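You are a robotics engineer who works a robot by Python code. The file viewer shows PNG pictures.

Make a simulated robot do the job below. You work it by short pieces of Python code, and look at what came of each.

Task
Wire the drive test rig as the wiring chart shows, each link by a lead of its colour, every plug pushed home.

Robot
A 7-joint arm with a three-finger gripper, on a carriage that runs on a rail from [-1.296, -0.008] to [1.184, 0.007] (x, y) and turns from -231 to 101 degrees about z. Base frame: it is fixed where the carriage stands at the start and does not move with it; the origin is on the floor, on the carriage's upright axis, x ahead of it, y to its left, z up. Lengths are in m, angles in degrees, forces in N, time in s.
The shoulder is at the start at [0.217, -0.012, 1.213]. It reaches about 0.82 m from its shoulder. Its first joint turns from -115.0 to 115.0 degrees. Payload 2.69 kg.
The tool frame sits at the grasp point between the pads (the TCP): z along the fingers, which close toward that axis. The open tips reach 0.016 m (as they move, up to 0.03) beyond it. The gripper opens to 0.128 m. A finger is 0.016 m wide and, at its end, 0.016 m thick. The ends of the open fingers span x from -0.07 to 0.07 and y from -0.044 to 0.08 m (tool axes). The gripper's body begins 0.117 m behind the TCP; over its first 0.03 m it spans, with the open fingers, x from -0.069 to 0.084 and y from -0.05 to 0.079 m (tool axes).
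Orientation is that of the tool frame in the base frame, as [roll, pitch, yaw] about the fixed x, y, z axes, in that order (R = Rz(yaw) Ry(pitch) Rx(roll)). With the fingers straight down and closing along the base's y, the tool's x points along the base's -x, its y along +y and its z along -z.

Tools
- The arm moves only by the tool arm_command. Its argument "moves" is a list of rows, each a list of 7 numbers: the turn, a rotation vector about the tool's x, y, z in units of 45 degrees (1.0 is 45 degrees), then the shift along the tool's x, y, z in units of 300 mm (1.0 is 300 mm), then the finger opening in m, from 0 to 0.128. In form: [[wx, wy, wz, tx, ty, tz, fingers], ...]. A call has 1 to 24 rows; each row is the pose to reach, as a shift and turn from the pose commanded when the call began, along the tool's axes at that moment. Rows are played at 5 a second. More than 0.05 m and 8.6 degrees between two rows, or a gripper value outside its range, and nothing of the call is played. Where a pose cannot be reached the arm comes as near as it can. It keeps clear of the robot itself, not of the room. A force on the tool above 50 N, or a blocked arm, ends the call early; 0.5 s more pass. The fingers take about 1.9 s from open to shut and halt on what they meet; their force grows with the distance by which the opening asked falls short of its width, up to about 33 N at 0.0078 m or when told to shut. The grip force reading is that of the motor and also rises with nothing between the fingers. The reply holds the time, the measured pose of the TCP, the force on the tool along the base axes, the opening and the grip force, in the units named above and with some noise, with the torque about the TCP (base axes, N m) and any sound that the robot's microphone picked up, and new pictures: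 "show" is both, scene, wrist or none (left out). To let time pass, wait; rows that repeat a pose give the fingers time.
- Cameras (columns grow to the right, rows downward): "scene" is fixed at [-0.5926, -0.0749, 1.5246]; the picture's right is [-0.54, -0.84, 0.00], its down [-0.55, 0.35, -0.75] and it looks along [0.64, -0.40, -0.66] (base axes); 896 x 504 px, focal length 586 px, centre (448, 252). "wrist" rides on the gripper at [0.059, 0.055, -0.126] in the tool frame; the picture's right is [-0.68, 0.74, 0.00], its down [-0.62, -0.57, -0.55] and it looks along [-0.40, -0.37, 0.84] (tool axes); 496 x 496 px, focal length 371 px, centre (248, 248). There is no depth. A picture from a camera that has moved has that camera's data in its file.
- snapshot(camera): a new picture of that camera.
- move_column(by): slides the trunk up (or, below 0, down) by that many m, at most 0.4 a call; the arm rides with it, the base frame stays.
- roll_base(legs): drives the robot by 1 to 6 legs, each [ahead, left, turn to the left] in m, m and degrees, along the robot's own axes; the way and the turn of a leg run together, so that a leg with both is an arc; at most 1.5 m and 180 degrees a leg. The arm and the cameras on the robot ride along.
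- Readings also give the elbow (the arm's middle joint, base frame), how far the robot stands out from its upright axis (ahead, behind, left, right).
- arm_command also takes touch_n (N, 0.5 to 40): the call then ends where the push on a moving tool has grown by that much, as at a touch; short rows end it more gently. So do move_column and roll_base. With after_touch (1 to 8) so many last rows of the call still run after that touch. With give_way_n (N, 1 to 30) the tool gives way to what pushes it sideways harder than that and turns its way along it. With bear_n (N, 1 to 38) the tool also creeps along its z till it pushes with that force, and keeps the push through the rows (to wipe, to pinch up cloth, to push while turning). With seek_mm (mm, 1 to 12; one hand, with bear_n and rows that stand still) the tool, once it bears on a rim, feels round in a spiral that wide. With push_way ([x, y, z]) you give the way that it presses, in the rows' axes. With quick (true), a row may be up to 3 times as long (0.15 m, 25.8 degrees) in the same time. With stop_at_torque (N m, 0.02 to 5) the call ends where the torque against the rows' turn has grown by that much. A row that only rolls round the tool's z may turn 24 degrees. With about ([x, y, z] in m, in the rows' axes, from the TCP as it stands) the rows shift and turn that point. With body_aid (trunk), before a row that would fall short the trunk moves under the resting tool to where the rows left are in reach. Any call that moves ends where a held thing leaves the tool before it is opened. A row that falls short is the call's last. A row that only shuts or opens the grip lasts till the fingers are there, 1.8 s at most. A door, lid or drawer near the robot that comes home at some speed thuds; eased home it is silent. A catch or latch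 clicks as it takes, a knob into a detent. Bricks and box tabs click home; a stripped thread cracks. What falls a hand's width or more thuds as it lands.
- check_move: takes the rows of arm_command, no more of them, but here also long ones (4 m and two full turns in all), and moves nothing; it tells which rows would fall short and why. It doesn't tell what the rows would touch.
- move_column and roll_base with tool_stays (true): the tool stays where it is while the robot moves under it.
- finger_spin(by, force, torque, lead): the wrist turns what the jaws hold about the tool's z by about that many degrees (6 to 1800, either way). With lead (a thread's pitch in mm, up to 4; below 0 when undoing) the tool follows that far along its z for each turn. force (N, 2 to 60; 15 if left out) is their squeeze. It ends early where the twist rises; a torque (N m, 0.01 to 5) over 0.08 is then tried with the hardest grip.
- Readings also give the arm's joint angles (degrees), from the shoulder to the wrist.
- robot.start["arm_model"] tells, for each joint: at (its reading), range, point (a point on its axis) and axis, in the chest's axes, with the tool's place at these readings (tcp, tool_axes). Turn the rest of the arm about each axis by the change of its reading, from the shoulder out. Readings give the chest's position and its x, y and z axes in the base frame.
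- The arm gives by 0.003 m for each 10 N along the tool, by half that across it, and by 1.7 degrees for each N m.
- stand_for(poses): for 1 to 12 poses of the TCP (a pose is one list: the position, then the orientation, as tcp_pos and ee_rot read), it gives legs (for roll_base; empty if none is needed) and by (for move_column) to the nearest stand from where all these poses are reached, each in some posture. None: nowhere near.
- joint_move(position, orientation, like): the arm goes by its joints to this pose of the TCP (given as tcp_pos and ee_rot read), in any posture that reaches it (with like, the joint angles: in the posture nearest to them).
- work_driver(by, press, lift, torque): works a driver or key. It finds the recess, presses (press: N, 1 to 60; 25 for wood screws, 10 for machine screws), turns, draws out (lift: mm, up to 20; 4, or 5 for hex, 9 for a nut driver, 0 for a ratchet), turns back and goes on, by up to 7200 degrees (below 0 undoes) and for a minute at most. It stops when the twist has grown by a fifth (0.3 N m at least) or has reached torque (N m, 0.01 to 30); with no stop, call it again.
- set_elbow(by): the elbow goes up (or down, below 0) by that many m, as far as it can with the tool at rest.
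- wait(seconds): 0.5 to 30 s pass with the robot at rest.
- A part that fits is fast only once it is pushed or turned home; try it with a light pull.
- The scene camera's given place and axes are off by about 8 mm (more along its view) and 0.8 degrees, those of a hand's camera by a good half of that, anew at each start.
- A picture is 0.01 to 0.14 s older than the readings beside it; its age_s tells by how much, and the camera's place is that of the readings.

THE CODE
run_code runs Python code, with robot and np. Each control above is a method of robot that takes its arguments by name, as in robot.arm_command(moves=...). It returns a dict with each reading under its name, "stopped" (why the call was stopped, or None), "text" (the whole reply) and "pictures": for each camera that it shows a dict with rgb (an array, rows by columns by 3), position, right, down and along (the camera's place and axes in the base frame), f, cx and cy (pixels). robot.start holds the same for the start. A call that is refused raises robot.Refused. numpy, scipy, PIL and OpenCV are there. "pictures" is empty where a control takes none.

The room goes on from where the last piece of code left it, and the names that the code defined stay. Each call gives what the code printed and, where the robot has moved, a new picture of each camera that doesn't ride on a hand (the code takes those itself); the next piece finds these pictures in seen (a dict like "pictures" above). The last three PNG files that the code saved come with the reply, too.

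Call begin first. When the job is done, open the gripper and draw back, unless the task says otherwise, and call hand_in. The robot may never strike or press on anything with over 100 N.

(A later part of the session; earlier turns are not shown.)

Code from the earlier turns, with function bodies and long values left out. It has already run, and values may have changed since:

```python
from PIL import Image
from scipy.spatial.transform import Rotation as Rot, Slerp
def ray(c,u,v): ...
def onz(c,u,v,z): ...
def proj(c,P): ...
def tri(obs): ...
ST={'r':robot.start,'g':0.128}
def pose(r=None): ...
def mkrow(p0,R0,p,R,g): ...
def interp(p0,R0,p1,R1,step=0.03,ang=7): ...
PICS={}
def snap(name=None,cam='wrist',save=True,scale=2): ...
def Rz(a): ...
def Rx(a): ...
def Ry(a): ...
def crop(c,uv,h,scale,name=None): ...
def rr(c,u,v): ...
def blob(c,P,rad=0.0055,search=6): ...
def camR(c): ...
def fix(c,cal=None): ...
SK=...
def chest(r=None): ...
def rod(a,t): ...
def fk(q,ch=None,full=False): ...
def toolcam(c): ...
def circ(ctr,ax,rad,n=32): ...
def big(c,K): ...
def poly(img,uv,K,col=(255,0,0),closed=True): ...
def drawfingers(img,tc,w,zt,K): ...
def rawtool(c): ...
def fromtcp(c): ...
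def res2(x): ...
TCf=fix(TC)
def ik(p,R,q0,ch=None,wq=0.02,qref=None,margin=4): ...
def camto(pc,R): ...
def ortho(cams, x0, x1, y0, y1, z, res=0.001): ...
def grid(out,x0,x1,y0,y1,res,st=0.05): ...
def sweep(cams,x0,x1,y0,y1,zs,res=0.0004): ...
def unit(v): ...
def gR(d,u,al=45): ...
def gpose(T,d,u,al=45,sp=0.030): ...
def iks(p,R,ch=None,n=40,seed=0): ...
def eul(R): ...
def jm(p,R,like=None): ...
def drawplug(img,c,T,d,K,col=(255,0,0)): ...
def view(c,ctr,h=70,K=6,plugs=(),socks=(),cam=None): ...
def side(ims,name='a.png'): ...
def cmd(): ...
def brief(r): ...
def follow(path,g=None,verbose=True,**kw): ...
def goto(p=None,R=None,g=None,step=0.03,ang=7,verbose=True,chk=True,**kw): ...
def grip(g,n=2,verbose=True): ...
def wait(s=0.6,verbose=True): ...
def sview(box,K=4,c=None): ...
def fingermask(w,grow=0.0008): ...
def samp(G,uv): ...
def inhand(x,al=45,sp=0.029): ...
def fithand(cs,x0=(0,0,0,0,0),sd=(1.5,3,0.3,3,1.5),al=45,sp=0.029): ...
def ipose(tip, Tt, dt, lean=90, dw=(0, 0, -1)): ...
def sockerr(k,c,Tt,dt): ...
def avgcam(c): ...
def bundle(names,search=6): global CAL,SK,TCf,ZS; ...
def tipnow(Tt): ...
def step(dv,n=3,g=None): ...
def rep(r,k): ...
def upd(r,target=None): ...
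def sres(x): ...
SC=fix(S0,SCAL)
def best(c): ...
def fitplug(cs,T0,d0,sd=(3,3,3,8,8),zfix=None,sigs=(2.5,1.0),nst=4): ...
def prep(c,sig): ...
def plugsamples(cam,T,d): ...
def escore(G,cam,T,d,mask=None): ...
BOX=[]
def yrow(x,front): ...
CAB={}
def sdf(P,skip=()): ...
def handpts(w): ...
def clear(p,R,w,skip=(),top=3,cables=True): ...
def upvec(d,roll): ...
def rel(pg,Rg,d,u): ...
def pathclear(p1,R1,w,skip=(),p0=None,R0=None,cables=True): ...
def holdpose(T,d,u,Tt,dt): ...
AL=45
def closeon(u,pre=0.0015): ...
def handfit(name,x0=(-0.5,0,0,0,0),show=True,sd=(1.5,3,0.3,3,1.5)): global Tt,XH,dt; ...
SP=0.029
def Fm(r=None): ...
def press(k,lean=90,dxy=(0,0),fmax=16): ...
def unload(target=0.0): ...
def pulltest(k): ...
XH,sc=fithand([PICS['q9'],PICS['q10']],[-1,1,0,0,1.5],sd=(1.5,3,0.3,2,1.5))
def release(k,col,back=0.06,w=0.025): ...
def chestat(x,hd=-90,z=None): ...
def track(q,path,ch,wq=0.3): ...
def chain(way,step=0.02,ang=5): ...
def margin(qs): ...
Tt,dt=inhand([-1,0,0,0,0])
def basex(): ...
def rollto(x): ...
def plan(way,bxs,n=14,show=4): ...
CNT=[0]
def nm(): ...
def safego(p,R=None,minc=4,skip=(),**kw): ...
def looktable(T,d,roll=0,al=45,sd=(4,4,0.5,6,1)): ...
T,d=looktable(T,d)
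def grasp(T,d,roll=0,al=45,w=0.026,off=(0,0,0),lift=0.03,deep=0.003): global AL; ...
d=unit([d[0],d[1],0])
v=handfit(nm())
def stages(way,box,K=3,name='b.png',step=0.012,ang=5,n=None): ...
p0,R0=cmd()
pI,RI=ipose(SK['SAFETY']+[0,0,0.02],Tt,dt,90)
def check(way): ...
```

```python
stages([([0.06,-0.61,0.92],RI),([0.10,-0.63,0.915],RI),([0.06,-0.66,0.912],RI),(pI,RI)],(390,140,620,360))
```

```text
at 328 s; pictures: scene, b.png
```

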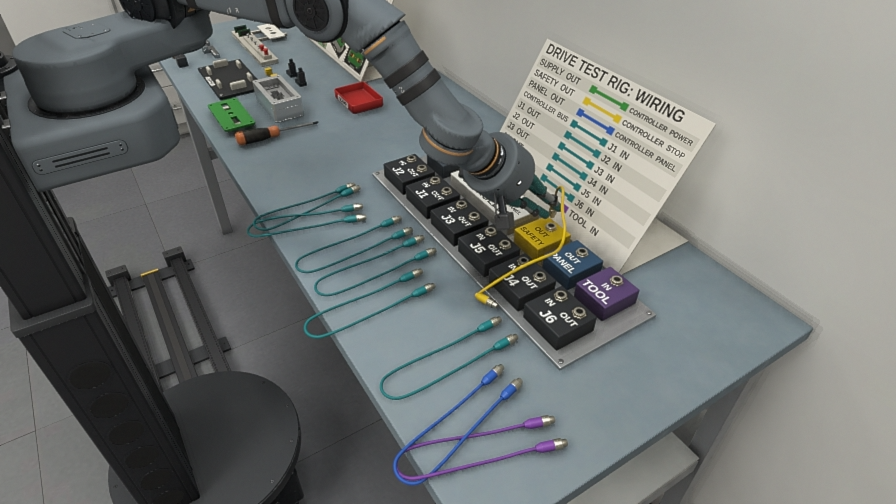

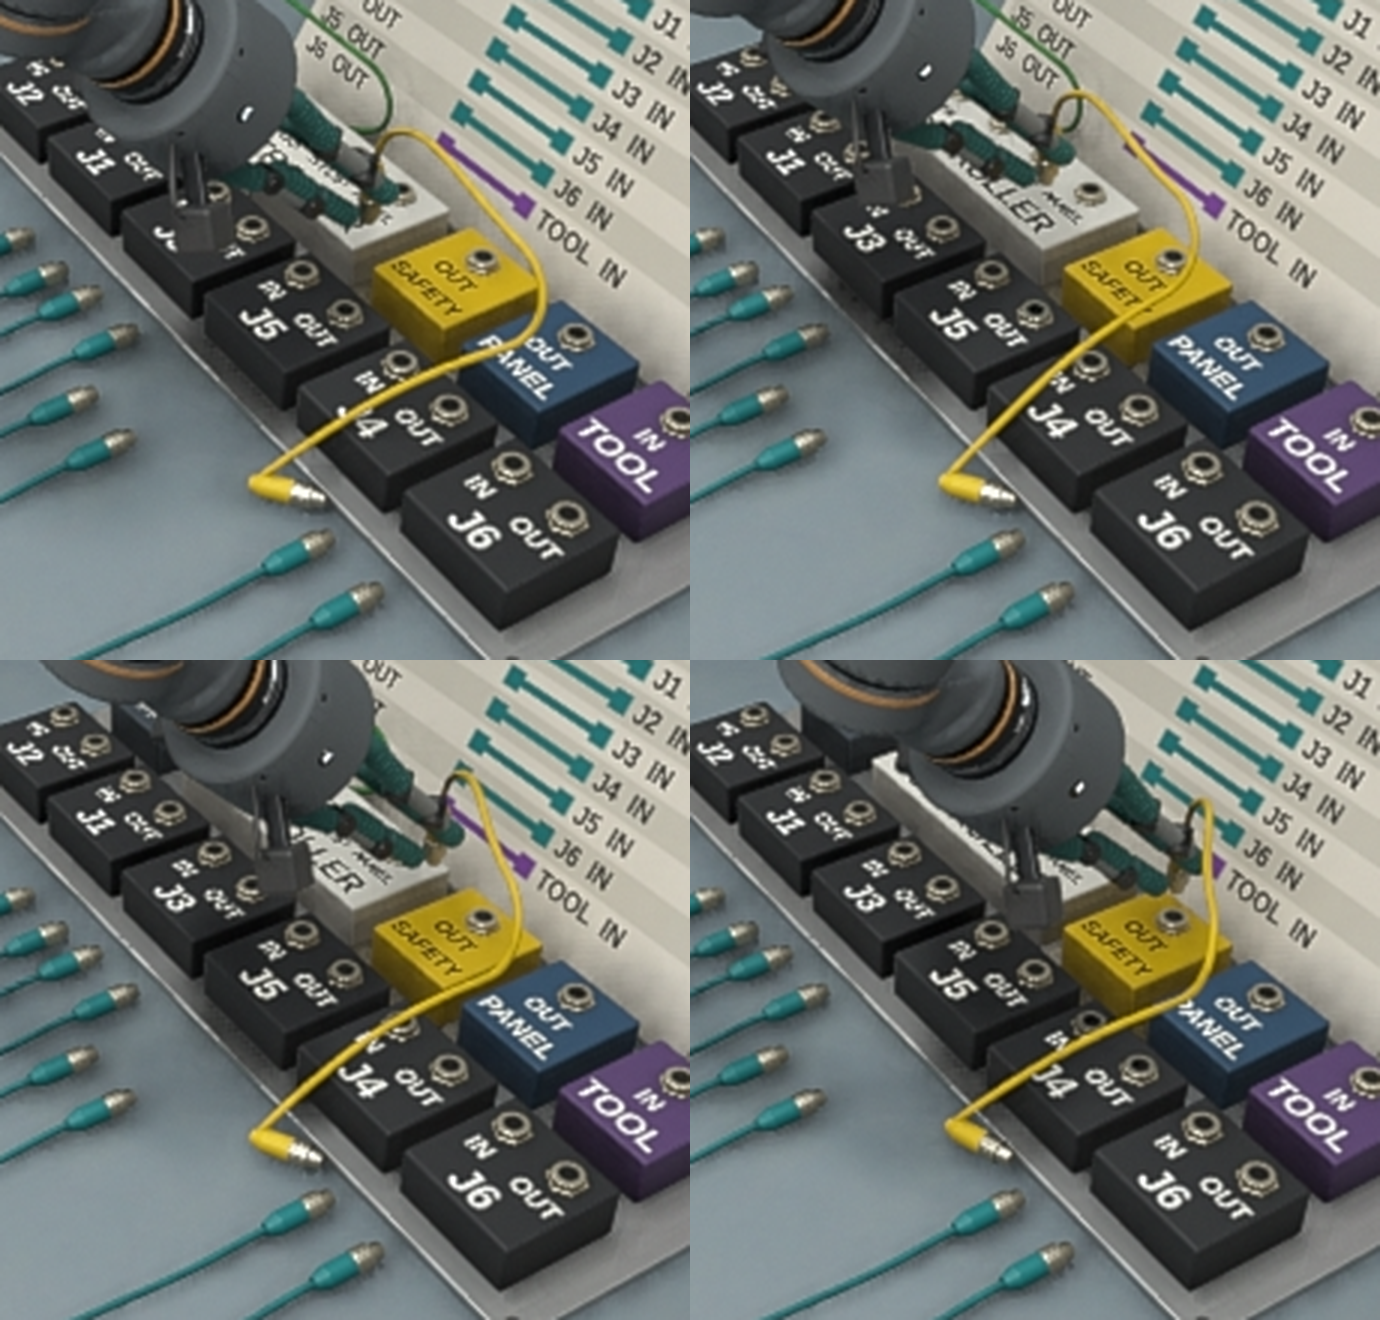

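```python
def insert(k,col,lean=90,x0=None,tol=0.0028):
    global Tt,dt,XH
    v=handfit(nm(),[XH[0],XH[1],0,0,XH[4]*0.7] if x0 is None else x0,sd=(1.2,3,0.3,2,1.5)); c=PICS['n%d'%CNT[0]]
    e=sockerr(k,c,Tt,dt); print('sock',e)
    side([Image.fromarray(big(c,2)).crop((200,100,900,800)),v])
    if e is not None and np.linalg.norm(e[0])>tol: print('socket mismatch'); return False
    ok=press(k,lean)
    if ok:
        pulltest(k); release(k,col)
        c2=snap(nm(),save=False)
        side([Image.fromarray(big(c,2)).crop((200,100,900,800)),v,view(c2,SK[k]+[0,0,0.01],h=50,K=5)])
    return ok
insert('SAFETY','yellow')
```

```text
inhand [-0.91  0.79  0.04  0.59 -1.19] 112 w 0.0169
sock (array([-0.0017, -0.0005,  0.    ]), array([0.0009, 0.0002, 0.0195]), array([-0.0002,  0.0077, -1.    ]))
SAFETY OK 0.0:-0.1(-0.2,-0.7) 1.3:0.4(-0.1,-0.2) 2.3:2.6(0.1,0.3) 2.3:3.5(0.3,0.2) 2.7:5.3(1.1,0.2) 2.6:7.1(1.4,0.6) 3.0:8.3(1.2,0.5) 3.2:11.1(1.2,0.6) heard: snap 5.9:10.1(1.2,0.2) 7.8:8.8(0.7,0.2) 7.8:12.1(1.2,0.7) 7.8:13.5(1.7,0.9) 8.8:16.2(1.8,0.5)
pull [-1.7 -2.4 -1.9] rise mm 0.2 depth 8.5 [-1.2 -2.5  0.3]
at 359 s; pictures: scene, a.png
```

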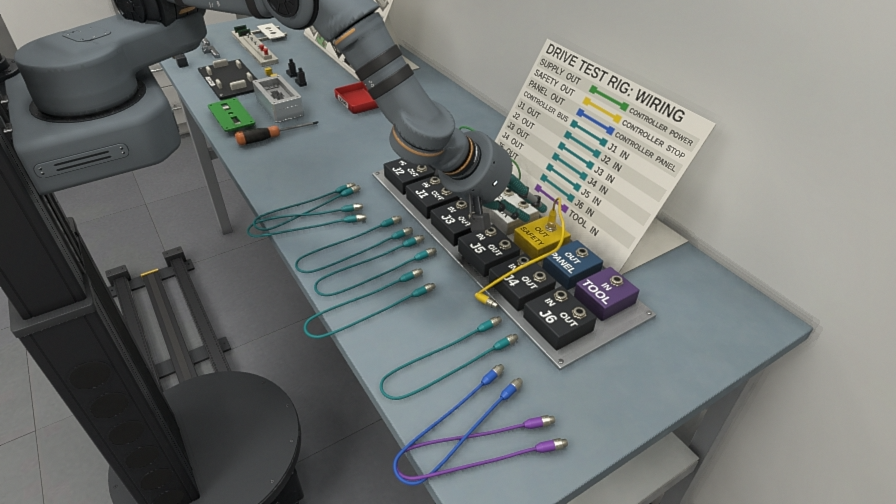

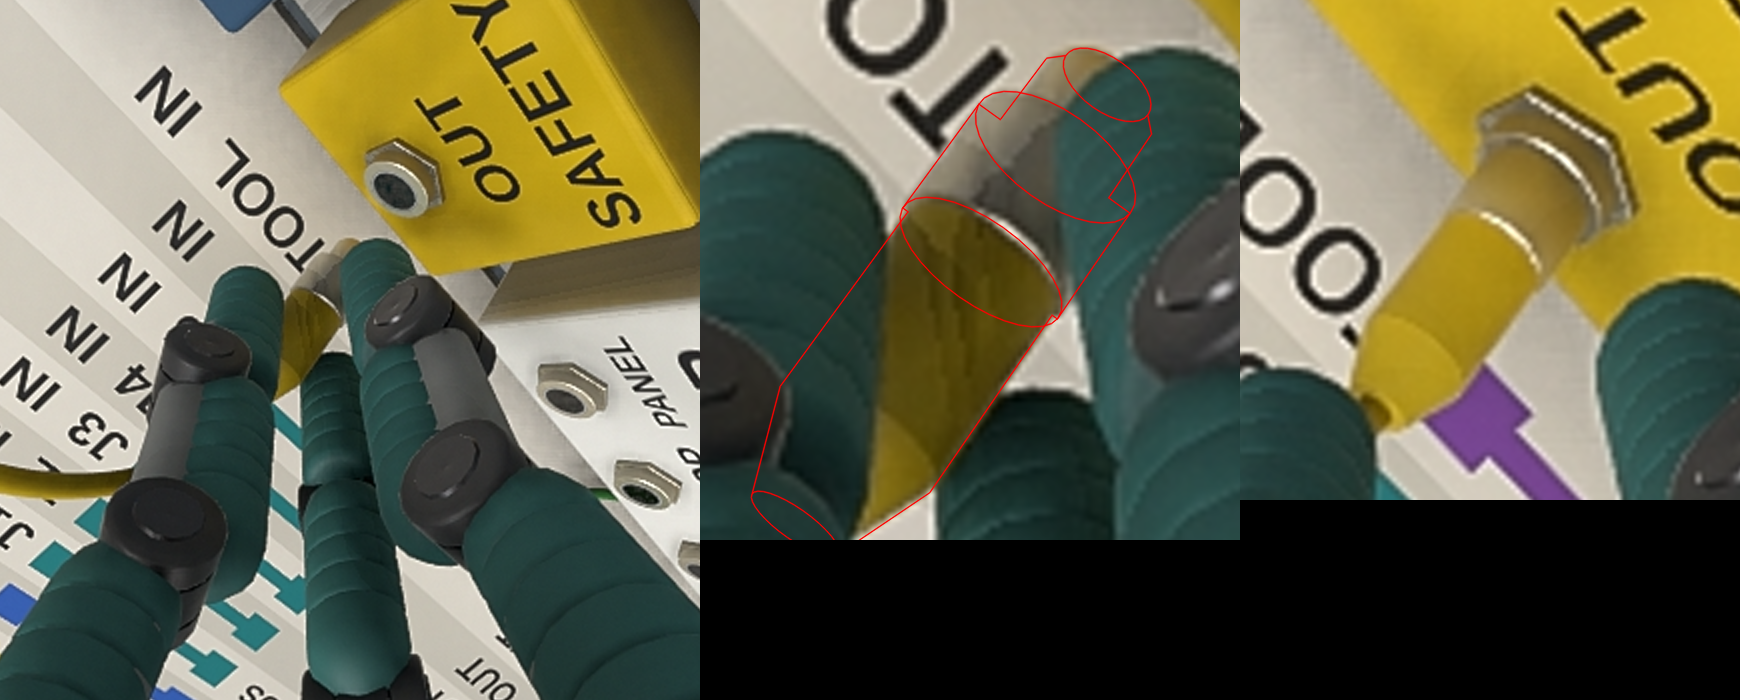

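```python
def azv(az,el=0): return np.array([np.cos(np.radians(az))*np.cos(np.radians(el)),np.sin(np.radians(az))*np.cos(np.radians(el)),np.sin(np.radians(el))])
def turnto(p,R,q=None):
    """go to a high pose: straight if the wrist allows, else the long way round, else by joints"""
    p0,R0=cmd();p=np.array(p,float)
    cands=[[(p,R)]]
    # split into tilt and roll, try both roll directions
    ax=np.cross(R0[:,2],R[:,2]);s=np.linalg.norm(ax);tl=np.arctan2(s,R0[:,2]@R[:,2]);ax=ax/s if s>1e-6 else np.array([1.,0,0])
    M=(rod(ax,tl)@R0).T@R; ro=np.degrees(np.arctan2(M[1,0],M[0,0]))
    for a in(ro,ro-360*np.sign(ro)):
        cands.append([(p0+(p-p0)*t,rod(ax,tl*t)@R0@Rz(a*t)) for t in np.linspace(0,1,7)[1:]])
    if q is None:
        for w in cands:
            if check(w).startswith('every'):
                path=chain([(p0,R0)]+w,0.03,7)
                c=min(clear(pp,RR,max(ST['g'],ST['r']['gripper_width']),(),1,False)[0] for pp,RR in path)
                if c[0]<25: print('close',c); continue
                return follow(path,verbose=False)
    return jm(p,R,q)
print(onz(SC,390+(1010-690)/3,140+(1160-660)/3,0.807),onz(SC,390+(950-690)/3,140+(1127-660)/3,0.812))
safego(cmd()[0]+[0,0.07,0.085])
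T=np.array([-0.055,-0.513,0.807]);d=azv(-140)
pg,Rg=gpose(T,d,[0,0,1],45,SP)
turnto(pg+[0,0,0.15],Rg); print(ST['r']['joint angles'])
grip(0.10,1,False)
safego(pg+[0,0,0.10]+Rg[:,0]*0.0); wait(0.5,False); c1=snap(nm(),save=False)
safego(pg+[0,0,0.09]-Rg[:,0]*0.04-d*0.03); wait(0.5,False); c2=snap(nm(),save=False)
side([view(c,T-0.02*d,h=100,K=4,plugs=[(T,d)]) for c in(c1,c2)])
```

```text
[-0.0626 -0.5154  0.807 ] [-0.0274 -0.4984  0.812 ]
[-81.9, 135.7, 66.8, 66.4, -127.4, -3.8, -143.2]
Traceback (most recent call last):
  File "code56", line 27, in <module>
    safego(pg+[0,0,0.09]-Rg[:,0]*0.04-d*0.03); wait(0.5,False); c2=snap(nm(),save=False)
    ~~~~~~^^^^^^^^^^^^^^^^^^^^^^^^^^^^^^^^^^^
  File "code50", line 10, in safego
    return goto(p,R,**kw)
  File "code24", line 37, in goto
    if not t.startswith('every row'): raise RuntimeError(t)
                                      ^^^^^^^^^^^^^^^^^^^^^
RuntimeError: would fall short: row 1 (row 1: joint 2, 7 at its end (1 is at the shoulder); short by 0.053 m and 0.0 degrees; another posture of the arm reaches the last pose; with body_aid the robot looks for a place from which the rows are in reach)
at 368 s; pictures: scene
```

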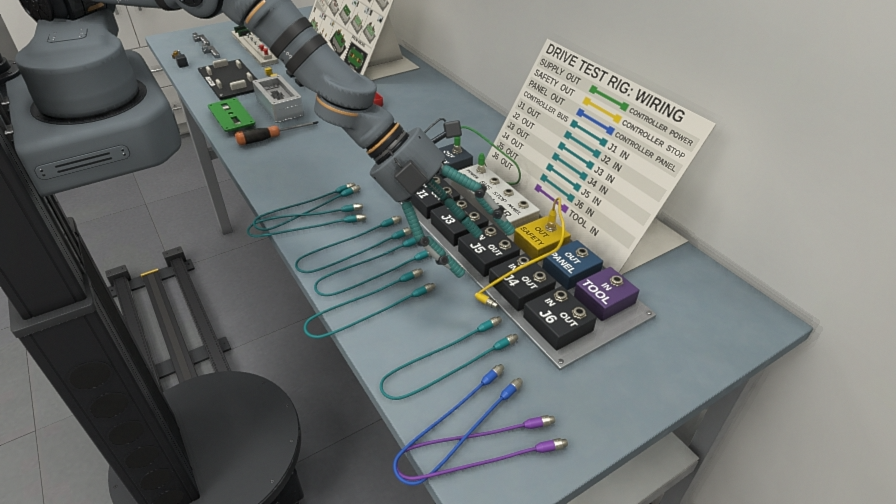

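```python
view(c1,T-0.02*d,h=100,K=4,plugs=[(T,d)]).save('a.png')
def way2(T,d,k,lean=90,al=45,roll=0,via=None):
    u=upvec(d,roll);pg,Rg=gpose(T,d,u,al,SP);T_,d_=inhand([-1,0,0,0,0],al,SP)
    pI,RI=ipose(SK[k],T_,d_,lean)
    mid=np.array([(pg[0]+pI[0])/2,max(pI[1]+0.08,-0.58),0.96]) if via is None else via
    return [(pg+[0,0,0.16],Rg),(pg,Rg),(pg+[0,0,0.08],Rg),(mid,RI),(pI+[0,0,0.03],RI),(pI,RI)]
W=way2(T,d,'STOP')
bx,q=plan(W,[-0.3,-0.15,0.0,0.15,0.3,0.45],n=12,show=8)
```

```text
plan 33 -0.3 [ -48.  -11.   50.  107.  -72.   65. -135.] [ 65.  86.  68.  36.  56. 100.  40.] 8
plan 28 -0.3 [ -26.  -41.   53.   98.  -66.   73. -140.] [85. 47. 67. 40. 81. 93. 35.] 8
plan 26 -0.3 [ -21.  -47.   54.   96.  -65.   75. -141.] [87. 42. 66. 36. 84. 91. 33.] 8
plan 24 -0.3 [ -55.    0.   50.  107.  -74.   64. -135.] [ 57. 127.  67.  30.  31. 102.  40.] 9
plan 24 -0.15 [ -21.  -35.   42.  134.  -85.   54. -109.] [ 70.  36.  64.  14.  55. 111.  67.] 6
plan 18 -0.3 [  -4.  -67.   60.   81.  -64.   85. -150.] [72. 28. 59. 21. 93. 80. 24.] 9
plan 17 -0.15 [ -30.  -20.   42.  137.  -92.   53. -106.] [ 83.  54.  63.  11.  41. 112.  71.] 6
plan 15 -0.15 [  -6.  -56.   44.  126.  -76.   58. -117.] [ 52.  20.  66.  22.  68. 108.  58.] 5
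at 368 s; pictures: a.png
```

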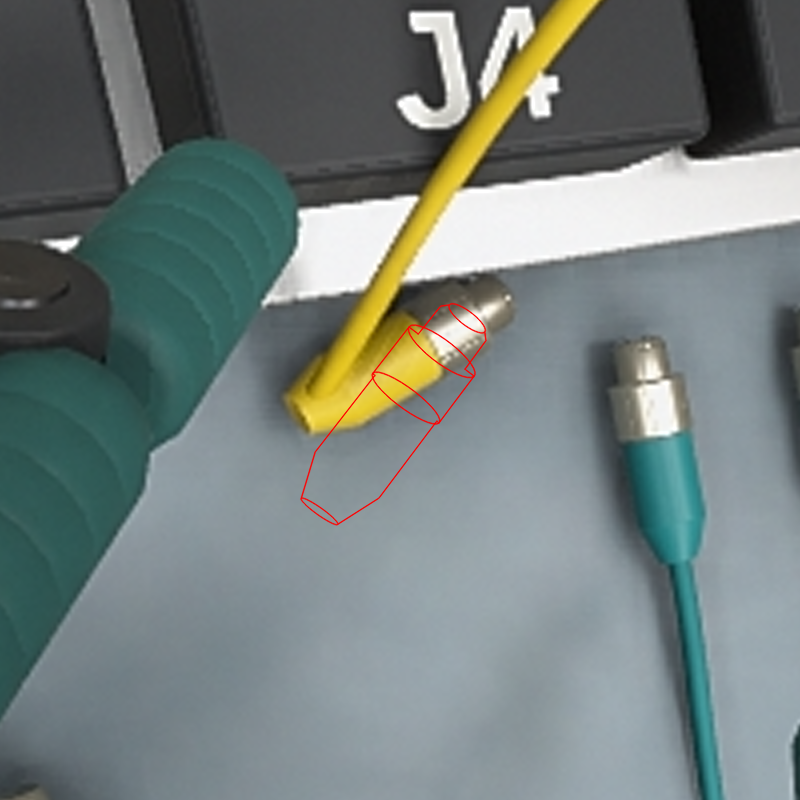

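```python
def rollway(p0,R0,p,R,sign,n=4):
    p0=np.array(p0,float);p=np.array(p,float)
    ax=np.cross(R0[:,2],R[:,2]);s=np.linalg.norm(ax);tl=np.arctan2(s,R0[:,2]@R[:,2]);ax=ax/s if s>1e-6 else np.array([1.,0,0])
    M=(rod(ax,tl)@R0).T@R; ro=np.degrees(np.arctan2(M[1,0],M[0,0]))
    if sign and np.sign(ro)!=sign: ro+=360*sign
    return [(p0+(p-p0)*t,rod(ax,tl*t)@R0@Rz(ro*t)) for t in np.linspace(0,1,n+1)[1:]]
def way2(T,d,k,lean=90,al=45,roll=0,via=None,sign=0):
    u=upvec(d,roll);pg,Rg=gpose(T,d,u,al,SP);T_,d_=inhand([-1,0,0,0,0],al,SP)
    pI,RI=ipose(SK[k],T_,d_,lean)
    mid=np.array([(pg[0]+pI[0])/2,max(pI[1]+0.08,-0.58),0.96]) if via is None else via
    return [(pg+[0,0,0.16],Rg),(pg,Rg),(pg+[0,0,0.08],Rg)]+rollway(pg+[0,0,0.08],Rg,mid,RI,sign)+[(pI+[0,0,0.03],RI),(pI,RI)]
T=np.array([-0.0645,-0.514,0.806]);d=azv(-160,-8)
for sg in(-1,1):
    W=way2(T,d,'STOP',via=[-0.06,-0.6,0.98],sign=sg)
    try: bx,q=plan(W,[-0.3,-0.15,0.0,0.15,0.3,0.45],n=10,show=5)
    except IndexError: print('none')
```

```text
plan 36 0.45 [-40.  98.  68.  53. -25.  28. 109.] [ 72.  37.  63.  36.  63. 113.  49.] 11
plan 12 0.15 [  93. -112.   51.   91.  144.  -59.   53.] [ 14.  22.  69.  38.  22. 107.  71.] 5
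plan 10 0.3 [-81. 123.  64.  60. -46.  31. 140.] [ 29.  10.  64.  40.  55. 104.  16.] 4
plan 9 0.3 [-75. 119.  61.  68. -50.  27. 146.] [ 29.  14.  66.  33.  49. 100.   9.] 5
plan 4 0.0 [  62. -103.   50.   93.  158.  -69.   69.] [43. 31. 64. 21.  8. 97. 73.] 5
plan 21 0.45 [  56.  -24.   43.  112. -112.   26. -139.] [ 22.  71.  65.  36.  30. 123.  38.] 6
plan 20 -0.3 [ -43.   -7.   52.   90.  -57.   75. -148.] [69. 76. 64. 25. 37. 91. 27.] 8
plan 19 -0.3 [ -25.  -32.   54.   84.  -55.   82. -148.] [68. 34. 68. 41. 69. 84. 26.] 7
plan 17 -0.3 [ -17.  -41.   57.   79.  -55.   86. -150.] [57. 24. 65. 33. 77. 80. 24.] 8
plan 16 0.45 [-40.  98.  68.  53. -25.  28. 109.] [ 72.  37.  63.  36. 103.  99.  17.] 6
at 368 s; pictures: none, as the robot has not moved
```

```python
W=way2(T,d,'STOP',via=[-0.06,-0.6,0.98],sign=-1)
safego(cmd()[0]+[0,0,0.07])
rollto(0.44); r=jm(*W[0],[-40,98,68,53,-25,28,109])
print(check(W[1:]))
pg,Rg=W[1]
safego(pg+[0,0,0.11]+Rg[:,0]*0.02); wait(0.5,False); c2=snap(nm(),save=False)
safego(pg+[0,0,0.10]-Rg[:,0]*0.07+d*0.0); wait(0.5,False); c3=snap(nm(),save=False)
s=snap(nm(),'scene',save=False)
T,d=fitplug([c1,c2,c3],T,d,sd=(4,4,3,10,10))
side([view(c,T-0.02*d,h=50,K=5,plugs=[(T,d)]) for c in(c1,c2,c3)]+[view(s,T-0.02*d,h=25,K=10,plugs=[(T,d)])])
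```

```text
base [0.4399, 0.0021, -90.1] [0.0646, -0.4866, 1.0135] None
t 376.1 p [-0.0302, -0.5028, 0.9939] rot [142.9, 0.1, -70.0] F [0.4, 1.2, 0.1] T [0.01, -0.03, -0.02] w 0.0994 gf 0.1
[-43.1, 100.0, 68.9, 51.9, -27.2, 28.1, 111.7]
every row is in reach
fit [-0.0627 -0.5162  0.8061] [-0.9411 -0.3382  0.0035] az -160.2 el 0.2 [-0.7 -2.8 -2.9  0.2  8.2] 153
at 379 s; pictures: scene, a.png
```

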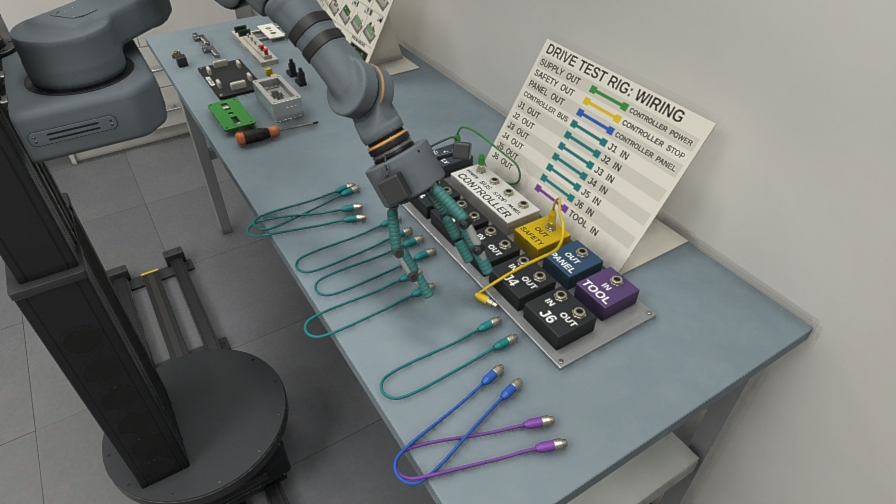

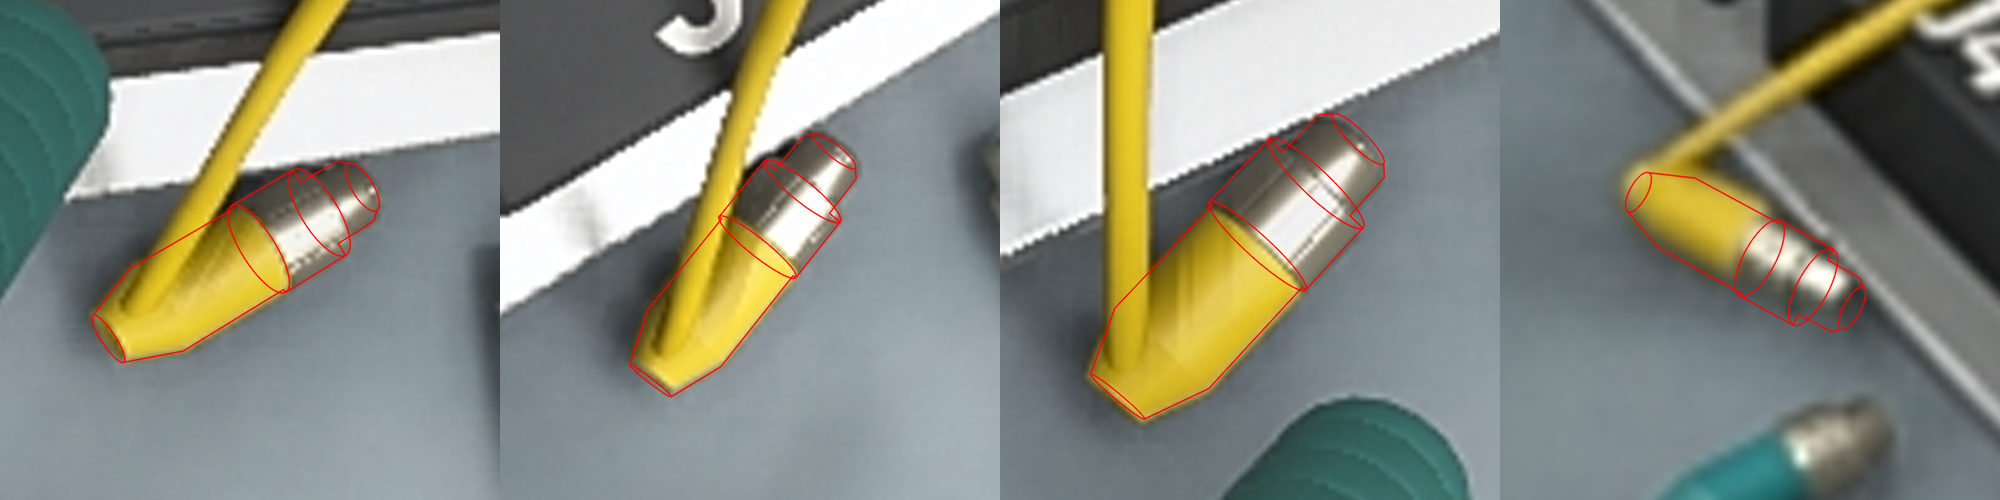

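```python
def cropuv(c,ctr,h,K,x,y):
    u,v=proj(best(c),ctr); return (int((u-h)*K)+x+0.5)/K-0.5,(int((v-h)*K)+y+0.5)/K-0.5
def linedir(items,ctr,h=50,K=5):
    N=[]
    for c,a,b in items:
        cam=best(c); N.append(unit(np.cross(ray(cam,*cropuv(c,ctr,h,K,*a))[1],ray(cam,*cropuv(c,ctr,h,K,*b))[1])))
    v=np.linalg.svd(np.array(N))[2][-1]; return v*np.sign(v[2])
cd=linedir([(c1,(333,0),(138,305)),(c2,(290,0),(165,345)),(c3,(130,0),(128,350))],T-0.02*d)
print(cd,np.degrees(np.arctan2(cd[1],cd[0])),np.degrees(np.arcsin(cd[2])))
T[2]=0.8072; d=unit([d[0],d[1],0])
rear=T-0.0435*d
CAB['y']=rear+np.outer(np.arange(0,0.1,0.002),cd)
for al in(45,50):
  for roll in(0,8,14):
    u=upvec(d,roll);p,R=gpose(T,d,u,al,SP)
    print(al,roll,u.round(2),clear(p,R,0.018),clear(p+u*0.005,R,0.026))
```

```text
[-0.3342 -0.5687  0.7516] -120.44208935307194 48.73125187863031
45 0 [0. 0. 1.] [(-4.7, 'plate', 'Btip'), (-1.1, 'cab_y', 'Bf'), (0.6, 'table', 'Btip')] [(-2.3, 'plate', 'Btip'), (1.1, 'cab_y', 'Bf'), (3.0, 'J4', 'Btip')]
45 8 [-0.05  0.13  0.99] [(-3.1, 'plate', 'Btip'), (-2.9, 'cab_y', 'Bf'), (-1.6, 'table', 'Ctip')] [(-1.0, 'cab_y', 'Bf'), (0.1, 'plate', 'Btip'), (1.1, 'table', 'Ctip')]
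45 14 [-0.08  0.23  0.97] [(-4.3, 'cab_y', 'Bf'), (-3.1, 'table', 'Ctip'), (-1.9, 'plate', 'Btip')] [(-2.6, 'cab_y', 'Bf'), (-0.8, 'table', 'Ctip'), (2.0, 'plate', 'Btip')]
50 0 [0. 0. 1.] [(-4.4, 'plate', 'Btip'), (-1.7, 'cab_y', 'Bf'), (0.9, 'table', 'Btip')] [(-1.9, 'plate', 'Btip'), (0.7, 'cab_y', 'Bf'), (2.4, 'J4', 'Bkn')]
50 8 [-0.05  0.13  0.99] [(-3.4, 'cab_y', 'Bf'), (-2.8, 'plate', 'Btip'), (-1.2, 'table', 'Ctip')] [(-1.5, 'cab_y', 'Bf'), (0.6, 'plate', 'Btip'), (1.5, 'table', 'Ctip')]
50 14 [-0.08  0.23  0.97] [(-4.8, 'cab_y', 'Bf'), (-2.8, 'table', 'Ctip'), (-1.6, 'plate', 'Btip')] [(-3.0, 'cab_y', 'Bf'), (-0.5, 'table', 'Ctip'), (2.3, 'plate', 'Btip')]
at 379 s; pictures: none, as the robot has not moved
```

```python
u=np.array([0,0,1.]);pg,Rg=gpose(T,d,u,45,SP);AL=45
safego(pg+[0,0,0.1]); grip(0.027,1,False)
pc=pg+u*0.0075
safego(pc-Rg[:,2]*0.05,Rg)
print(pathclear(pc,Rg,0.027))
r=goto(pc,Rg,step=0.004,touch_n=3); print(rel(pg,Rg,d,u))
c1=snap(nm(),save=False)
grip(0.021,1,False)
r=goto(pg+u*0.0055,Rg,step=0.002,touch_n=2.5); print(rel(pg,Rg,d,u))
sh=np.array([0,0.017,0])
r=goto(cmd()[0]+sh,Rg,step=0.003,touch_n=3)
c2=snap(nm(),save=False)
T0_,d0_=inhand([-5,0,0,0,0])
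side([view(c,T0_-0.02*d0_,h=60,K=5,plugs=[(T0_,d0_)],cam=TCf) for c in(c1,c2)]+[sview((430,230,570,350),5)])
```

```text
(-0.0, 'plate', 'Btip')
t 385.9 p [-0.0231, -0.5021, 0.8412] rot [135.2, -0.3, -70.2] F [1.6, -0.6, 2.5] T [-0.06, -0.04, 0.03] w 0.0265 gf 0.0
   >> stopped in row 13: the force on the tool changed by as much as was asked; the commanded pose now lies on the row's line, as far along as the tool got
[10.3 -1.4  0.1]
t 387.5 p [-0.0242, -0.5015, 0.8404] rot [134.8, 0.2, -70.2] F [0.6, -0.5, 1.3] T [0.0, 0.01, 0.03] w 0.0206 gf 0.1
   >> stopped in row 3: the force on the tool changed by as much as was asked; the commanded pose now lies on the row's line, as far along as the tool got
[ 9.5 -0.5 -0.9]
t 389.1 p [-0.0245, -0.4853, 0.8413] rot [135.1, -0.3, -70.2] F [0.1, 0.3, 0.3] T [0.01, 0.01, 0.0] w 0.0206 gf 0.0
at 389 s; pictures: scene, a.png
```

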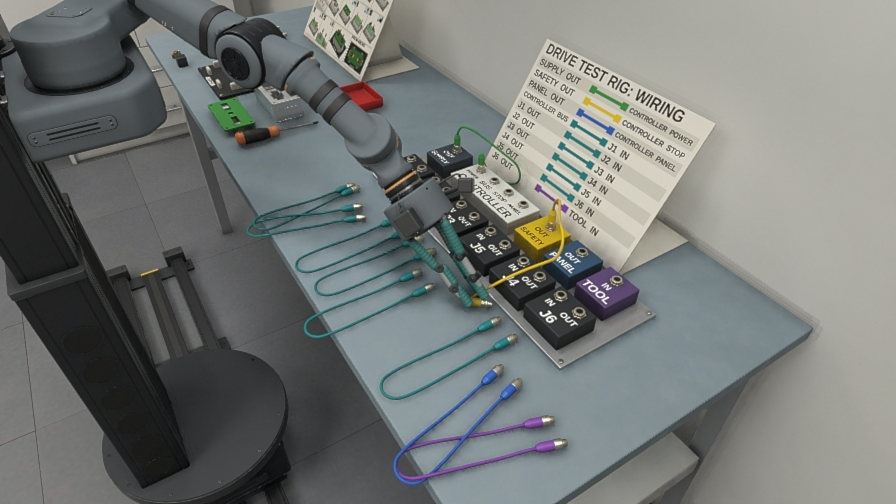

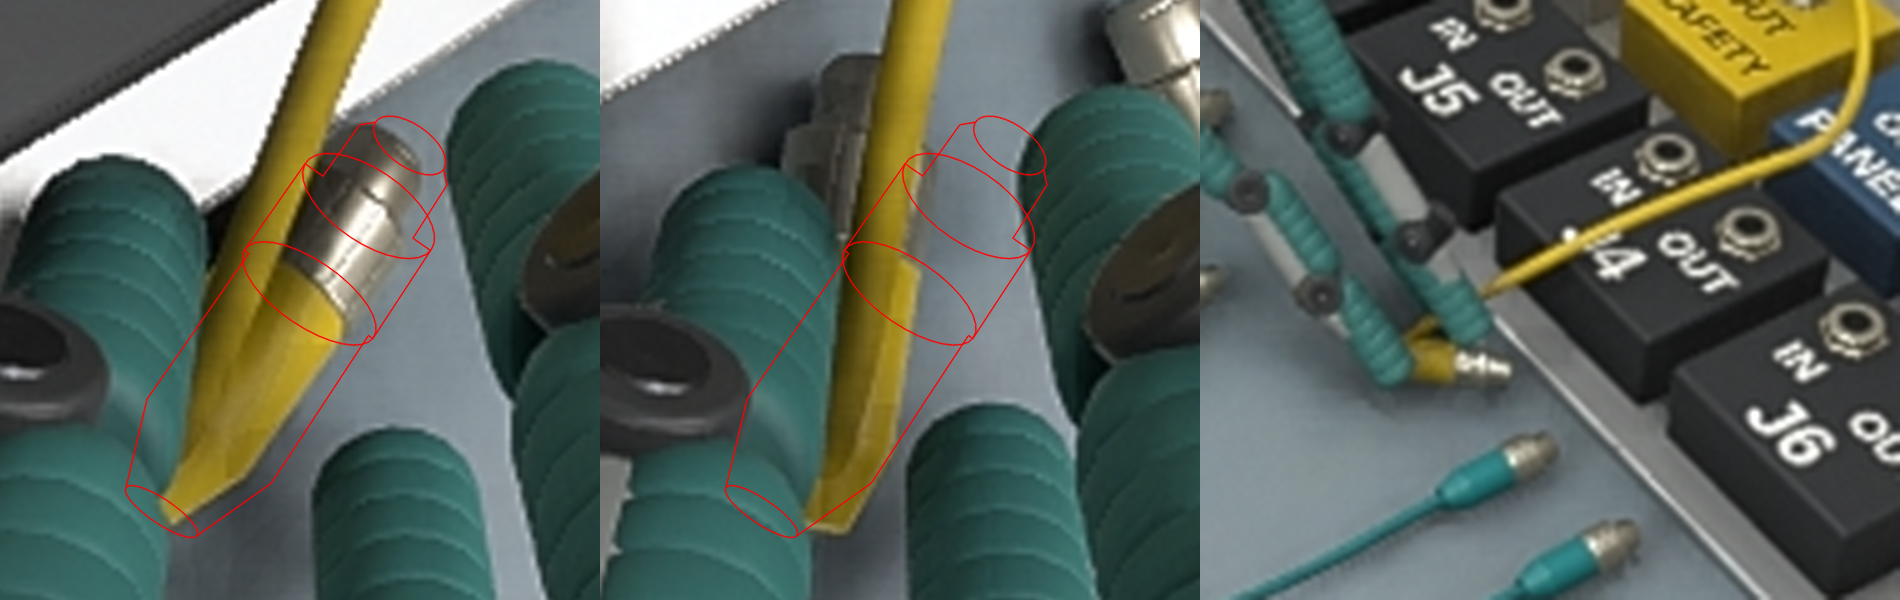

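```python
ZP=0.8087
for b in BOX:
    if b[0]=='plate': b[2][2]=ZP
s=snap(nm(),'scene',save=False)
T2,d2=fitplug([c2,s],[-0.049,-0.514,0.8072],azv(-130),sd=(3,3,0.5,8,1.5))
side([view(c2,T2-0.02*d2,h=60,K=5,plugs=[(T2,d2)]),view(s,T2-0.02*d2,h=30,K=10,plugs=[(T2,d2)])])
T2[2]=0.8072;d2=unit([d2[0],d2[1],0])
pg2,Rg2=gpose(T2,d2,u,45,SP);print(pg2,cmd()[0],clear(pg2,Rg2,0.018,cables=False),clear(pg2+u*0.003,Rg2,0.024,cables=False))
```

```text
fit [-0.0548 -0.5114  0.8075] [-0.6731 -0.7394 -0.0136] az -132.3 el -0.8 [ 1.8  5.3  0.6  2.3 -0.8] 97
[-0.0274 -0.4814  0.8309] [-0.0243 -0.4848  0.8407] [(0.6, 'table', 'Btip'), (11.7, 'plate', 'Btip'), (23.5, 'J4', 'Atip')] [(2.2, 'table', 'Btip'), (10.6, 'plate', 'Btip'), (21.6, 'J4', 'Atip')]
at 389 s; pictures: a.png
```

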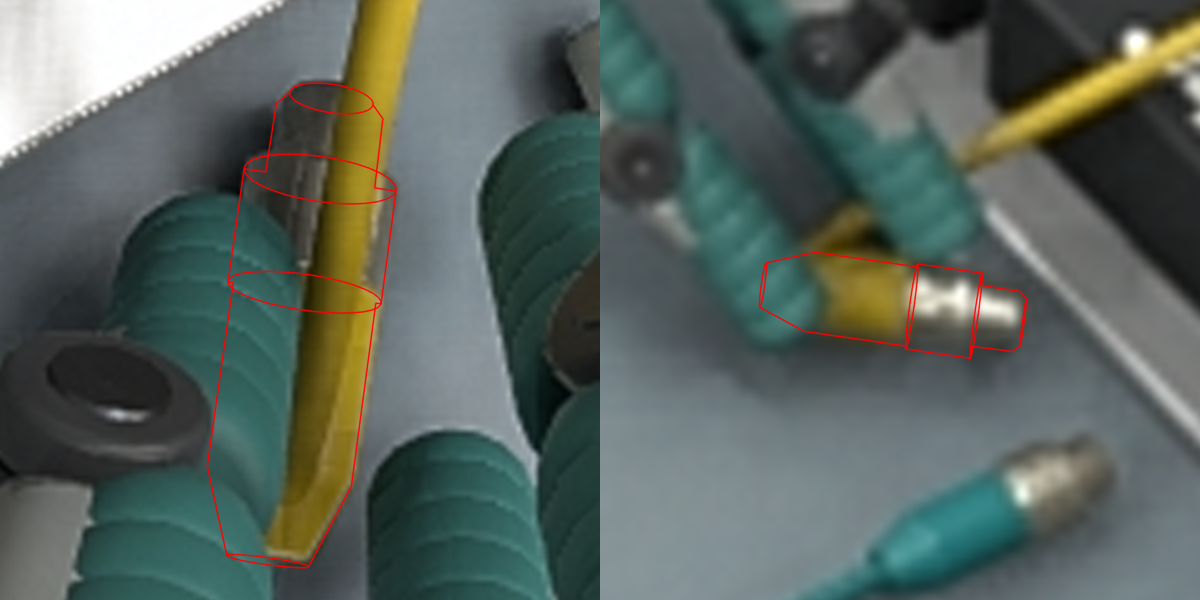

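```python
grip(0.026,1,False)
r=goto(pg2+u*0.009,Rg2,step=0.003,ang=3,touch_n=3)
r=goto(pg2+u*0.004,Rg2,step=0.002,touch_n=3); print(rel(pg2,Rg2,d2,u))
wait(0.5,False)
c2=snap(nm(),save=False);s=snap(nm(),'scene',save=False)
T3,d3=fitplug([c2,s],T2,d2,sd=(3,3,0.5,8,1.5))
side([view(c2,T3-0.02*d3,h=60,K=5,plugs=[(T3,d3)]),view(s,T3-0.02*d3,h=30,K=10,plugs=[(T3,d3)])])
```

```text
t 392.2 p [-0.0259, -0.4815, 0.8386] rot [134.9, 0.2, -42.7] F [0.5, -0.4, 0.3] T [-0.01, 0.01, -0.01] w 0.0256 gf 0.1
t 393.3 p [-0.0273, -0.4821, 0.8347] rot [135.0, 0.2, -42.1] F [0.3, 0.2, -0.3] T [-0.02, 0.01, 0.01] w 0.0256 gf 0.0
[3.8 0.5 0.6]
fit [-0.0553 -0.5097  0.8081] [-0.7672 -0.6411 -0.0224] az -140.1 el -1.3 [-0.7 -1.2  1.3  7.8 -1.3] 110
at 394 s; pictures: scene, a.png
```

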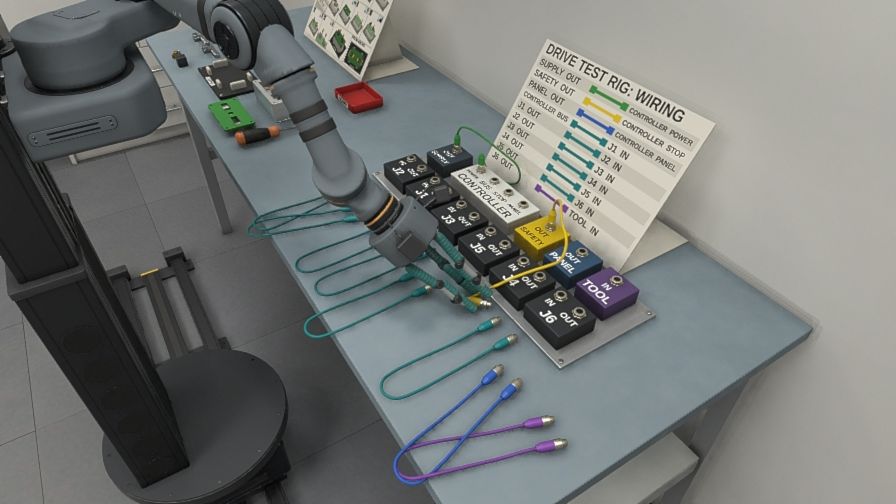

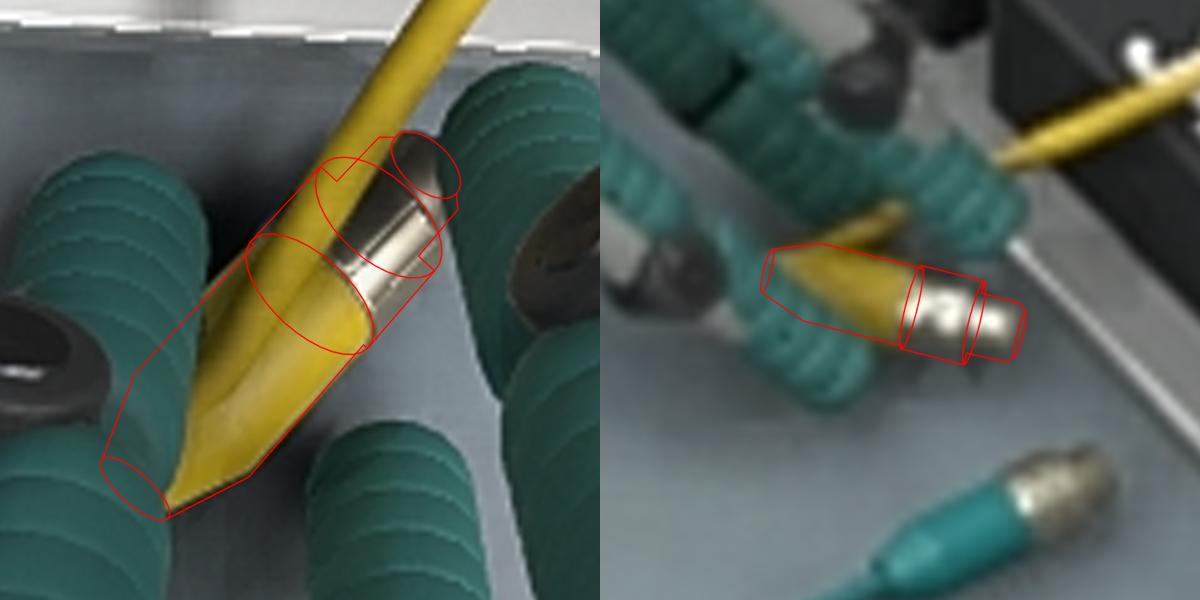

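```python
T3[2]=0.8072; d3=azv(-139)
pg,Rg=gpose(T3,d3,u,45,SP)
goto(pg+u*0.0042,Rg,step=0.002,ang=2,touch_n=3,verbose=False)
grip(0.0205,1,False)
r=goto(pg-u*0.003,Rg,step=0.0015,touch_n=3,verbose=False); print(rel(pg,Rg,d3,u))
closeon(u); print(rel(pg,Rg,d3,u))
goto(cmd()[0]+[0,0.005,0.04],step=0.008)
v=handfit(nm(),sd=(1.5,3,0.3,2,4))
side([v,Image.fromarray(big(PICS['n%d'%CNT[0]],2)).crop((200,100,900,800)),sview((430,180,630,350),4)])
```

```text
t 397.2 p [-0.0249, -0.4816, 0.8313] rot [135.0, -0.1, -49.0] F [0.1, 0.1, 0.5] T [0.0, 0.0, 0.0] w 0.0202 gf 0.0
   >> stopped in row 5: the force on the tool changed by as much as was asked; the commanded pose now lies on the row's line, as far along as the tool got
[ 0.4 -0.7 -1.3]
t 403.4 p [-0.0247, -0.4821, 0.8316] rot [135.2, 0.1, -49.2] F [-0.05, 0.3, 2.38] T [-0.02, 0.04, -0.03] w 0.0171 gf 25.0
[ 0.7 -0.5 -0.8]
t 405.3 p [-0.0255, -0.4778, 0.8702] rot [135.3, 0.1, -49.2] F [-0.2, 0.2, -0.2] T [-0.03, 0.0, -0.02] w 0.0171 gf 25.1
inhand [-0.54  1.26  0.   -0.14 -0.53] 108 w 0.0171
at 407 s; pictures: scene
```

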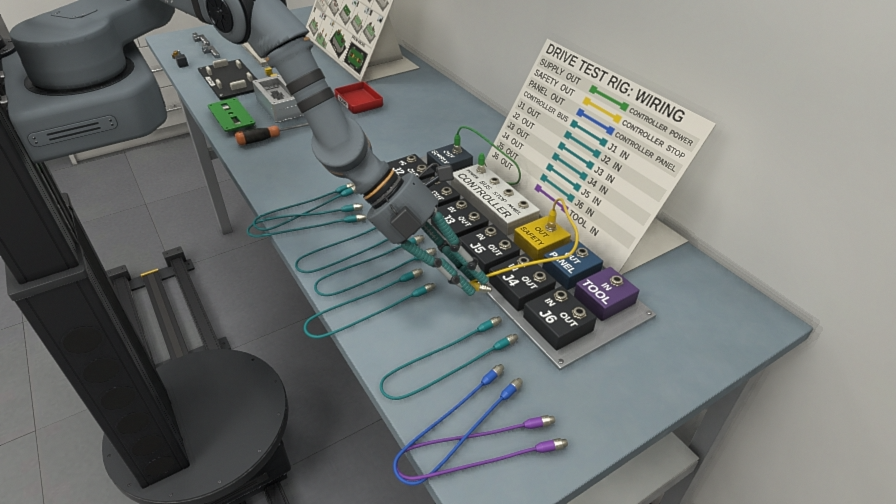

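```python
def side(ims,name='a.png'):
    W=sum(i.width for i in ims);H=max(i.height for i in ims);o=Image.new('RGB',(W,H));x=0
    for i in ims:o.paste(i,(x,0));x+=i.width
    if W>1900:o=o.resize((1900,int(H*1900/W)),Image.LANCZOS)
    o.save(name)
side([v,Image.fromarray(big(PICS['n%d'%CNT[0]],2)).crop((200,100,900,800))])
p0,R0=cmd(); print(ST['r']['joint angles'])
pI,RI=ipose(SK['STOP']+[0,0,0.02],Tt,dt,90)
a=p0+[0,0,0.06]
for sg in(-1,1):
    W=[(a,R0)]+rollway(a,R0,[-0.05,-0.56,0.98],RI,sg)+[([-0.04,-0.66,0.99],RI),([0.06,-0.69,1.0],RI),(pI+[0,0,0.04],RI),(pI,RI)]
    print(sg,check(W))
```

```text
[-39.1, 106.9, 81.5, 64.7, -49.8, -18.4, 134.5]
-1 every row is in reach
1 would fall short: row 5, 6, 7, 8, 9, 10, 11 (row 5: joint 7 at its end (1 is at the shoulder); short by 0.012 m and 18.0 degrees; another posture of the arm reaches the last pose; with body_aid the robot looks for a place from which the rows are in reach)
at 410 s; pictures: scene, a.png
```

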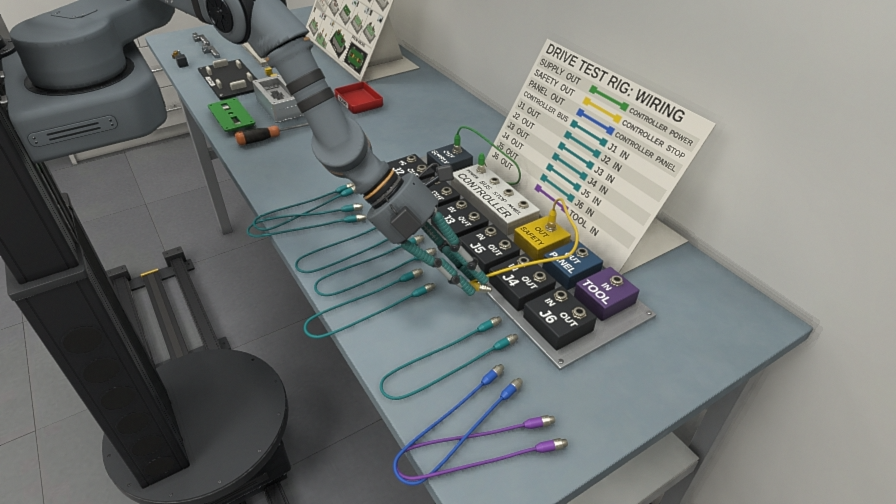

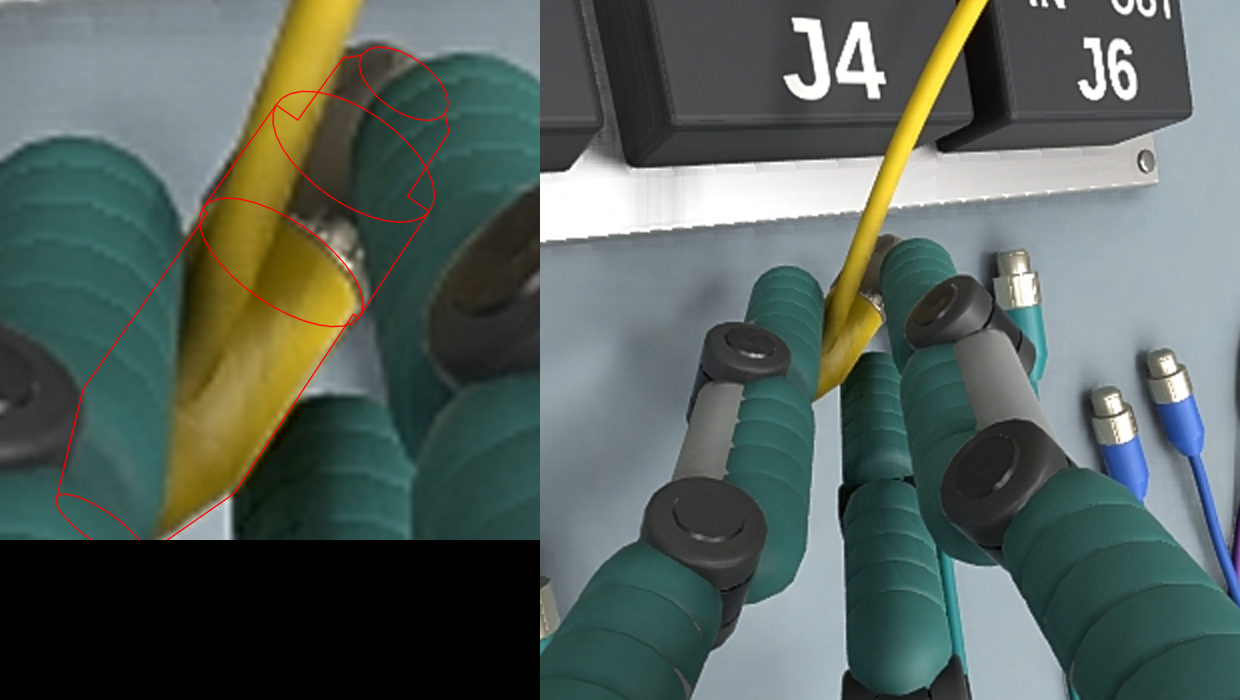

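```python
W=[(a,R0)]+rollway(a,R0,[-0.04,-0.55,0.98],RI,-1,n=3)+[([-0.04,-0.64,0.99],RI),([0.03,-0.68,1.0],RI)]
stages(W,(440,100,680,350),K=2)
snap('a')
```

```text
t 423.3 p [-0.0349, -0.5298, 0.9671] rot [-148.3, 31.3, 126.2] F [0.1, -0.1, 0.1] T [0.0, -0.04, -0.02] w 0.0171 gf 25.5
   >> stopped in row 4: the held thing left the tool; the commanded pose is now the measured one
Traceback (most recent call last):
  File "code52", line 7, in stages
    safego(p,R,step=step,ang=ang,chk=False); wait(0.5,False); ss.append(sview(box,K))
    ~~~~~~^^^^^^^^^^^^^^^^^^^^^^^^^^^^^^^^^
  File "code50", line 10, in safego
    return goto(p,R,**kw)
  File "code24", line 38, in goto
    return follow(interp(p0,R0,p,R,step,ang),g,verbose,**kw)
  File "code24", line 30, in follow
    if r['stopped'] and 'touch_n' not in kw: raise RuntimeError(r['stopped'])
                                             ^^^^^^^^^^^^^^^^^^^^^^^^^^^^^^^^
RuntimeError: stopped in row 4: the held thing left the tool; the commanded pose is now the measured one
at 423 s; pictures: scene
```

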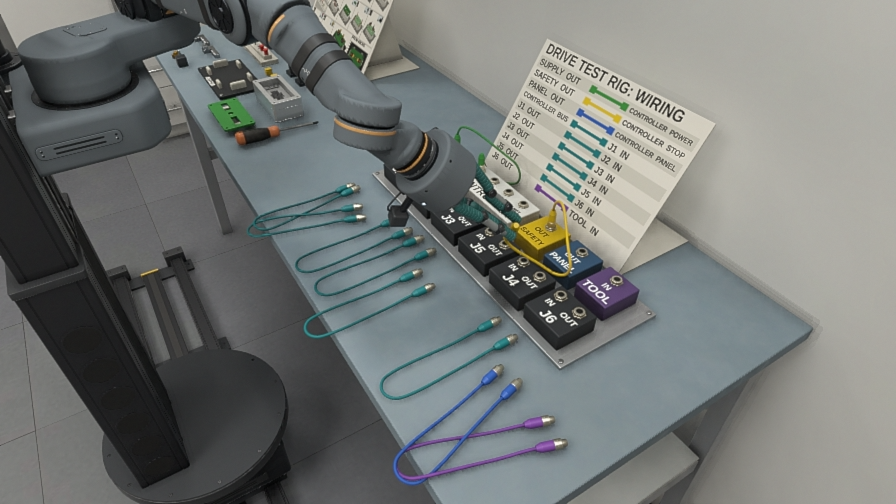

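```python
wait(0.6)
c=snap(nm(),save=False)
side([view(c,Tt-0.02*dt,h=90,K=4,plugs=[(Tt,dt)],cam=TCf),sview((440,160,640,330),5)])
```

```text
t 426.0 p [-0.0352, -0.5299, 0.9669] rot [-148.4, 31.3, 126.2] F [-0.15, -0.56, -0.39] T [0.0, -0.02, -0.02] w 0.0171 gf 25.2
at 426 s; pictures: scene, a.png
```

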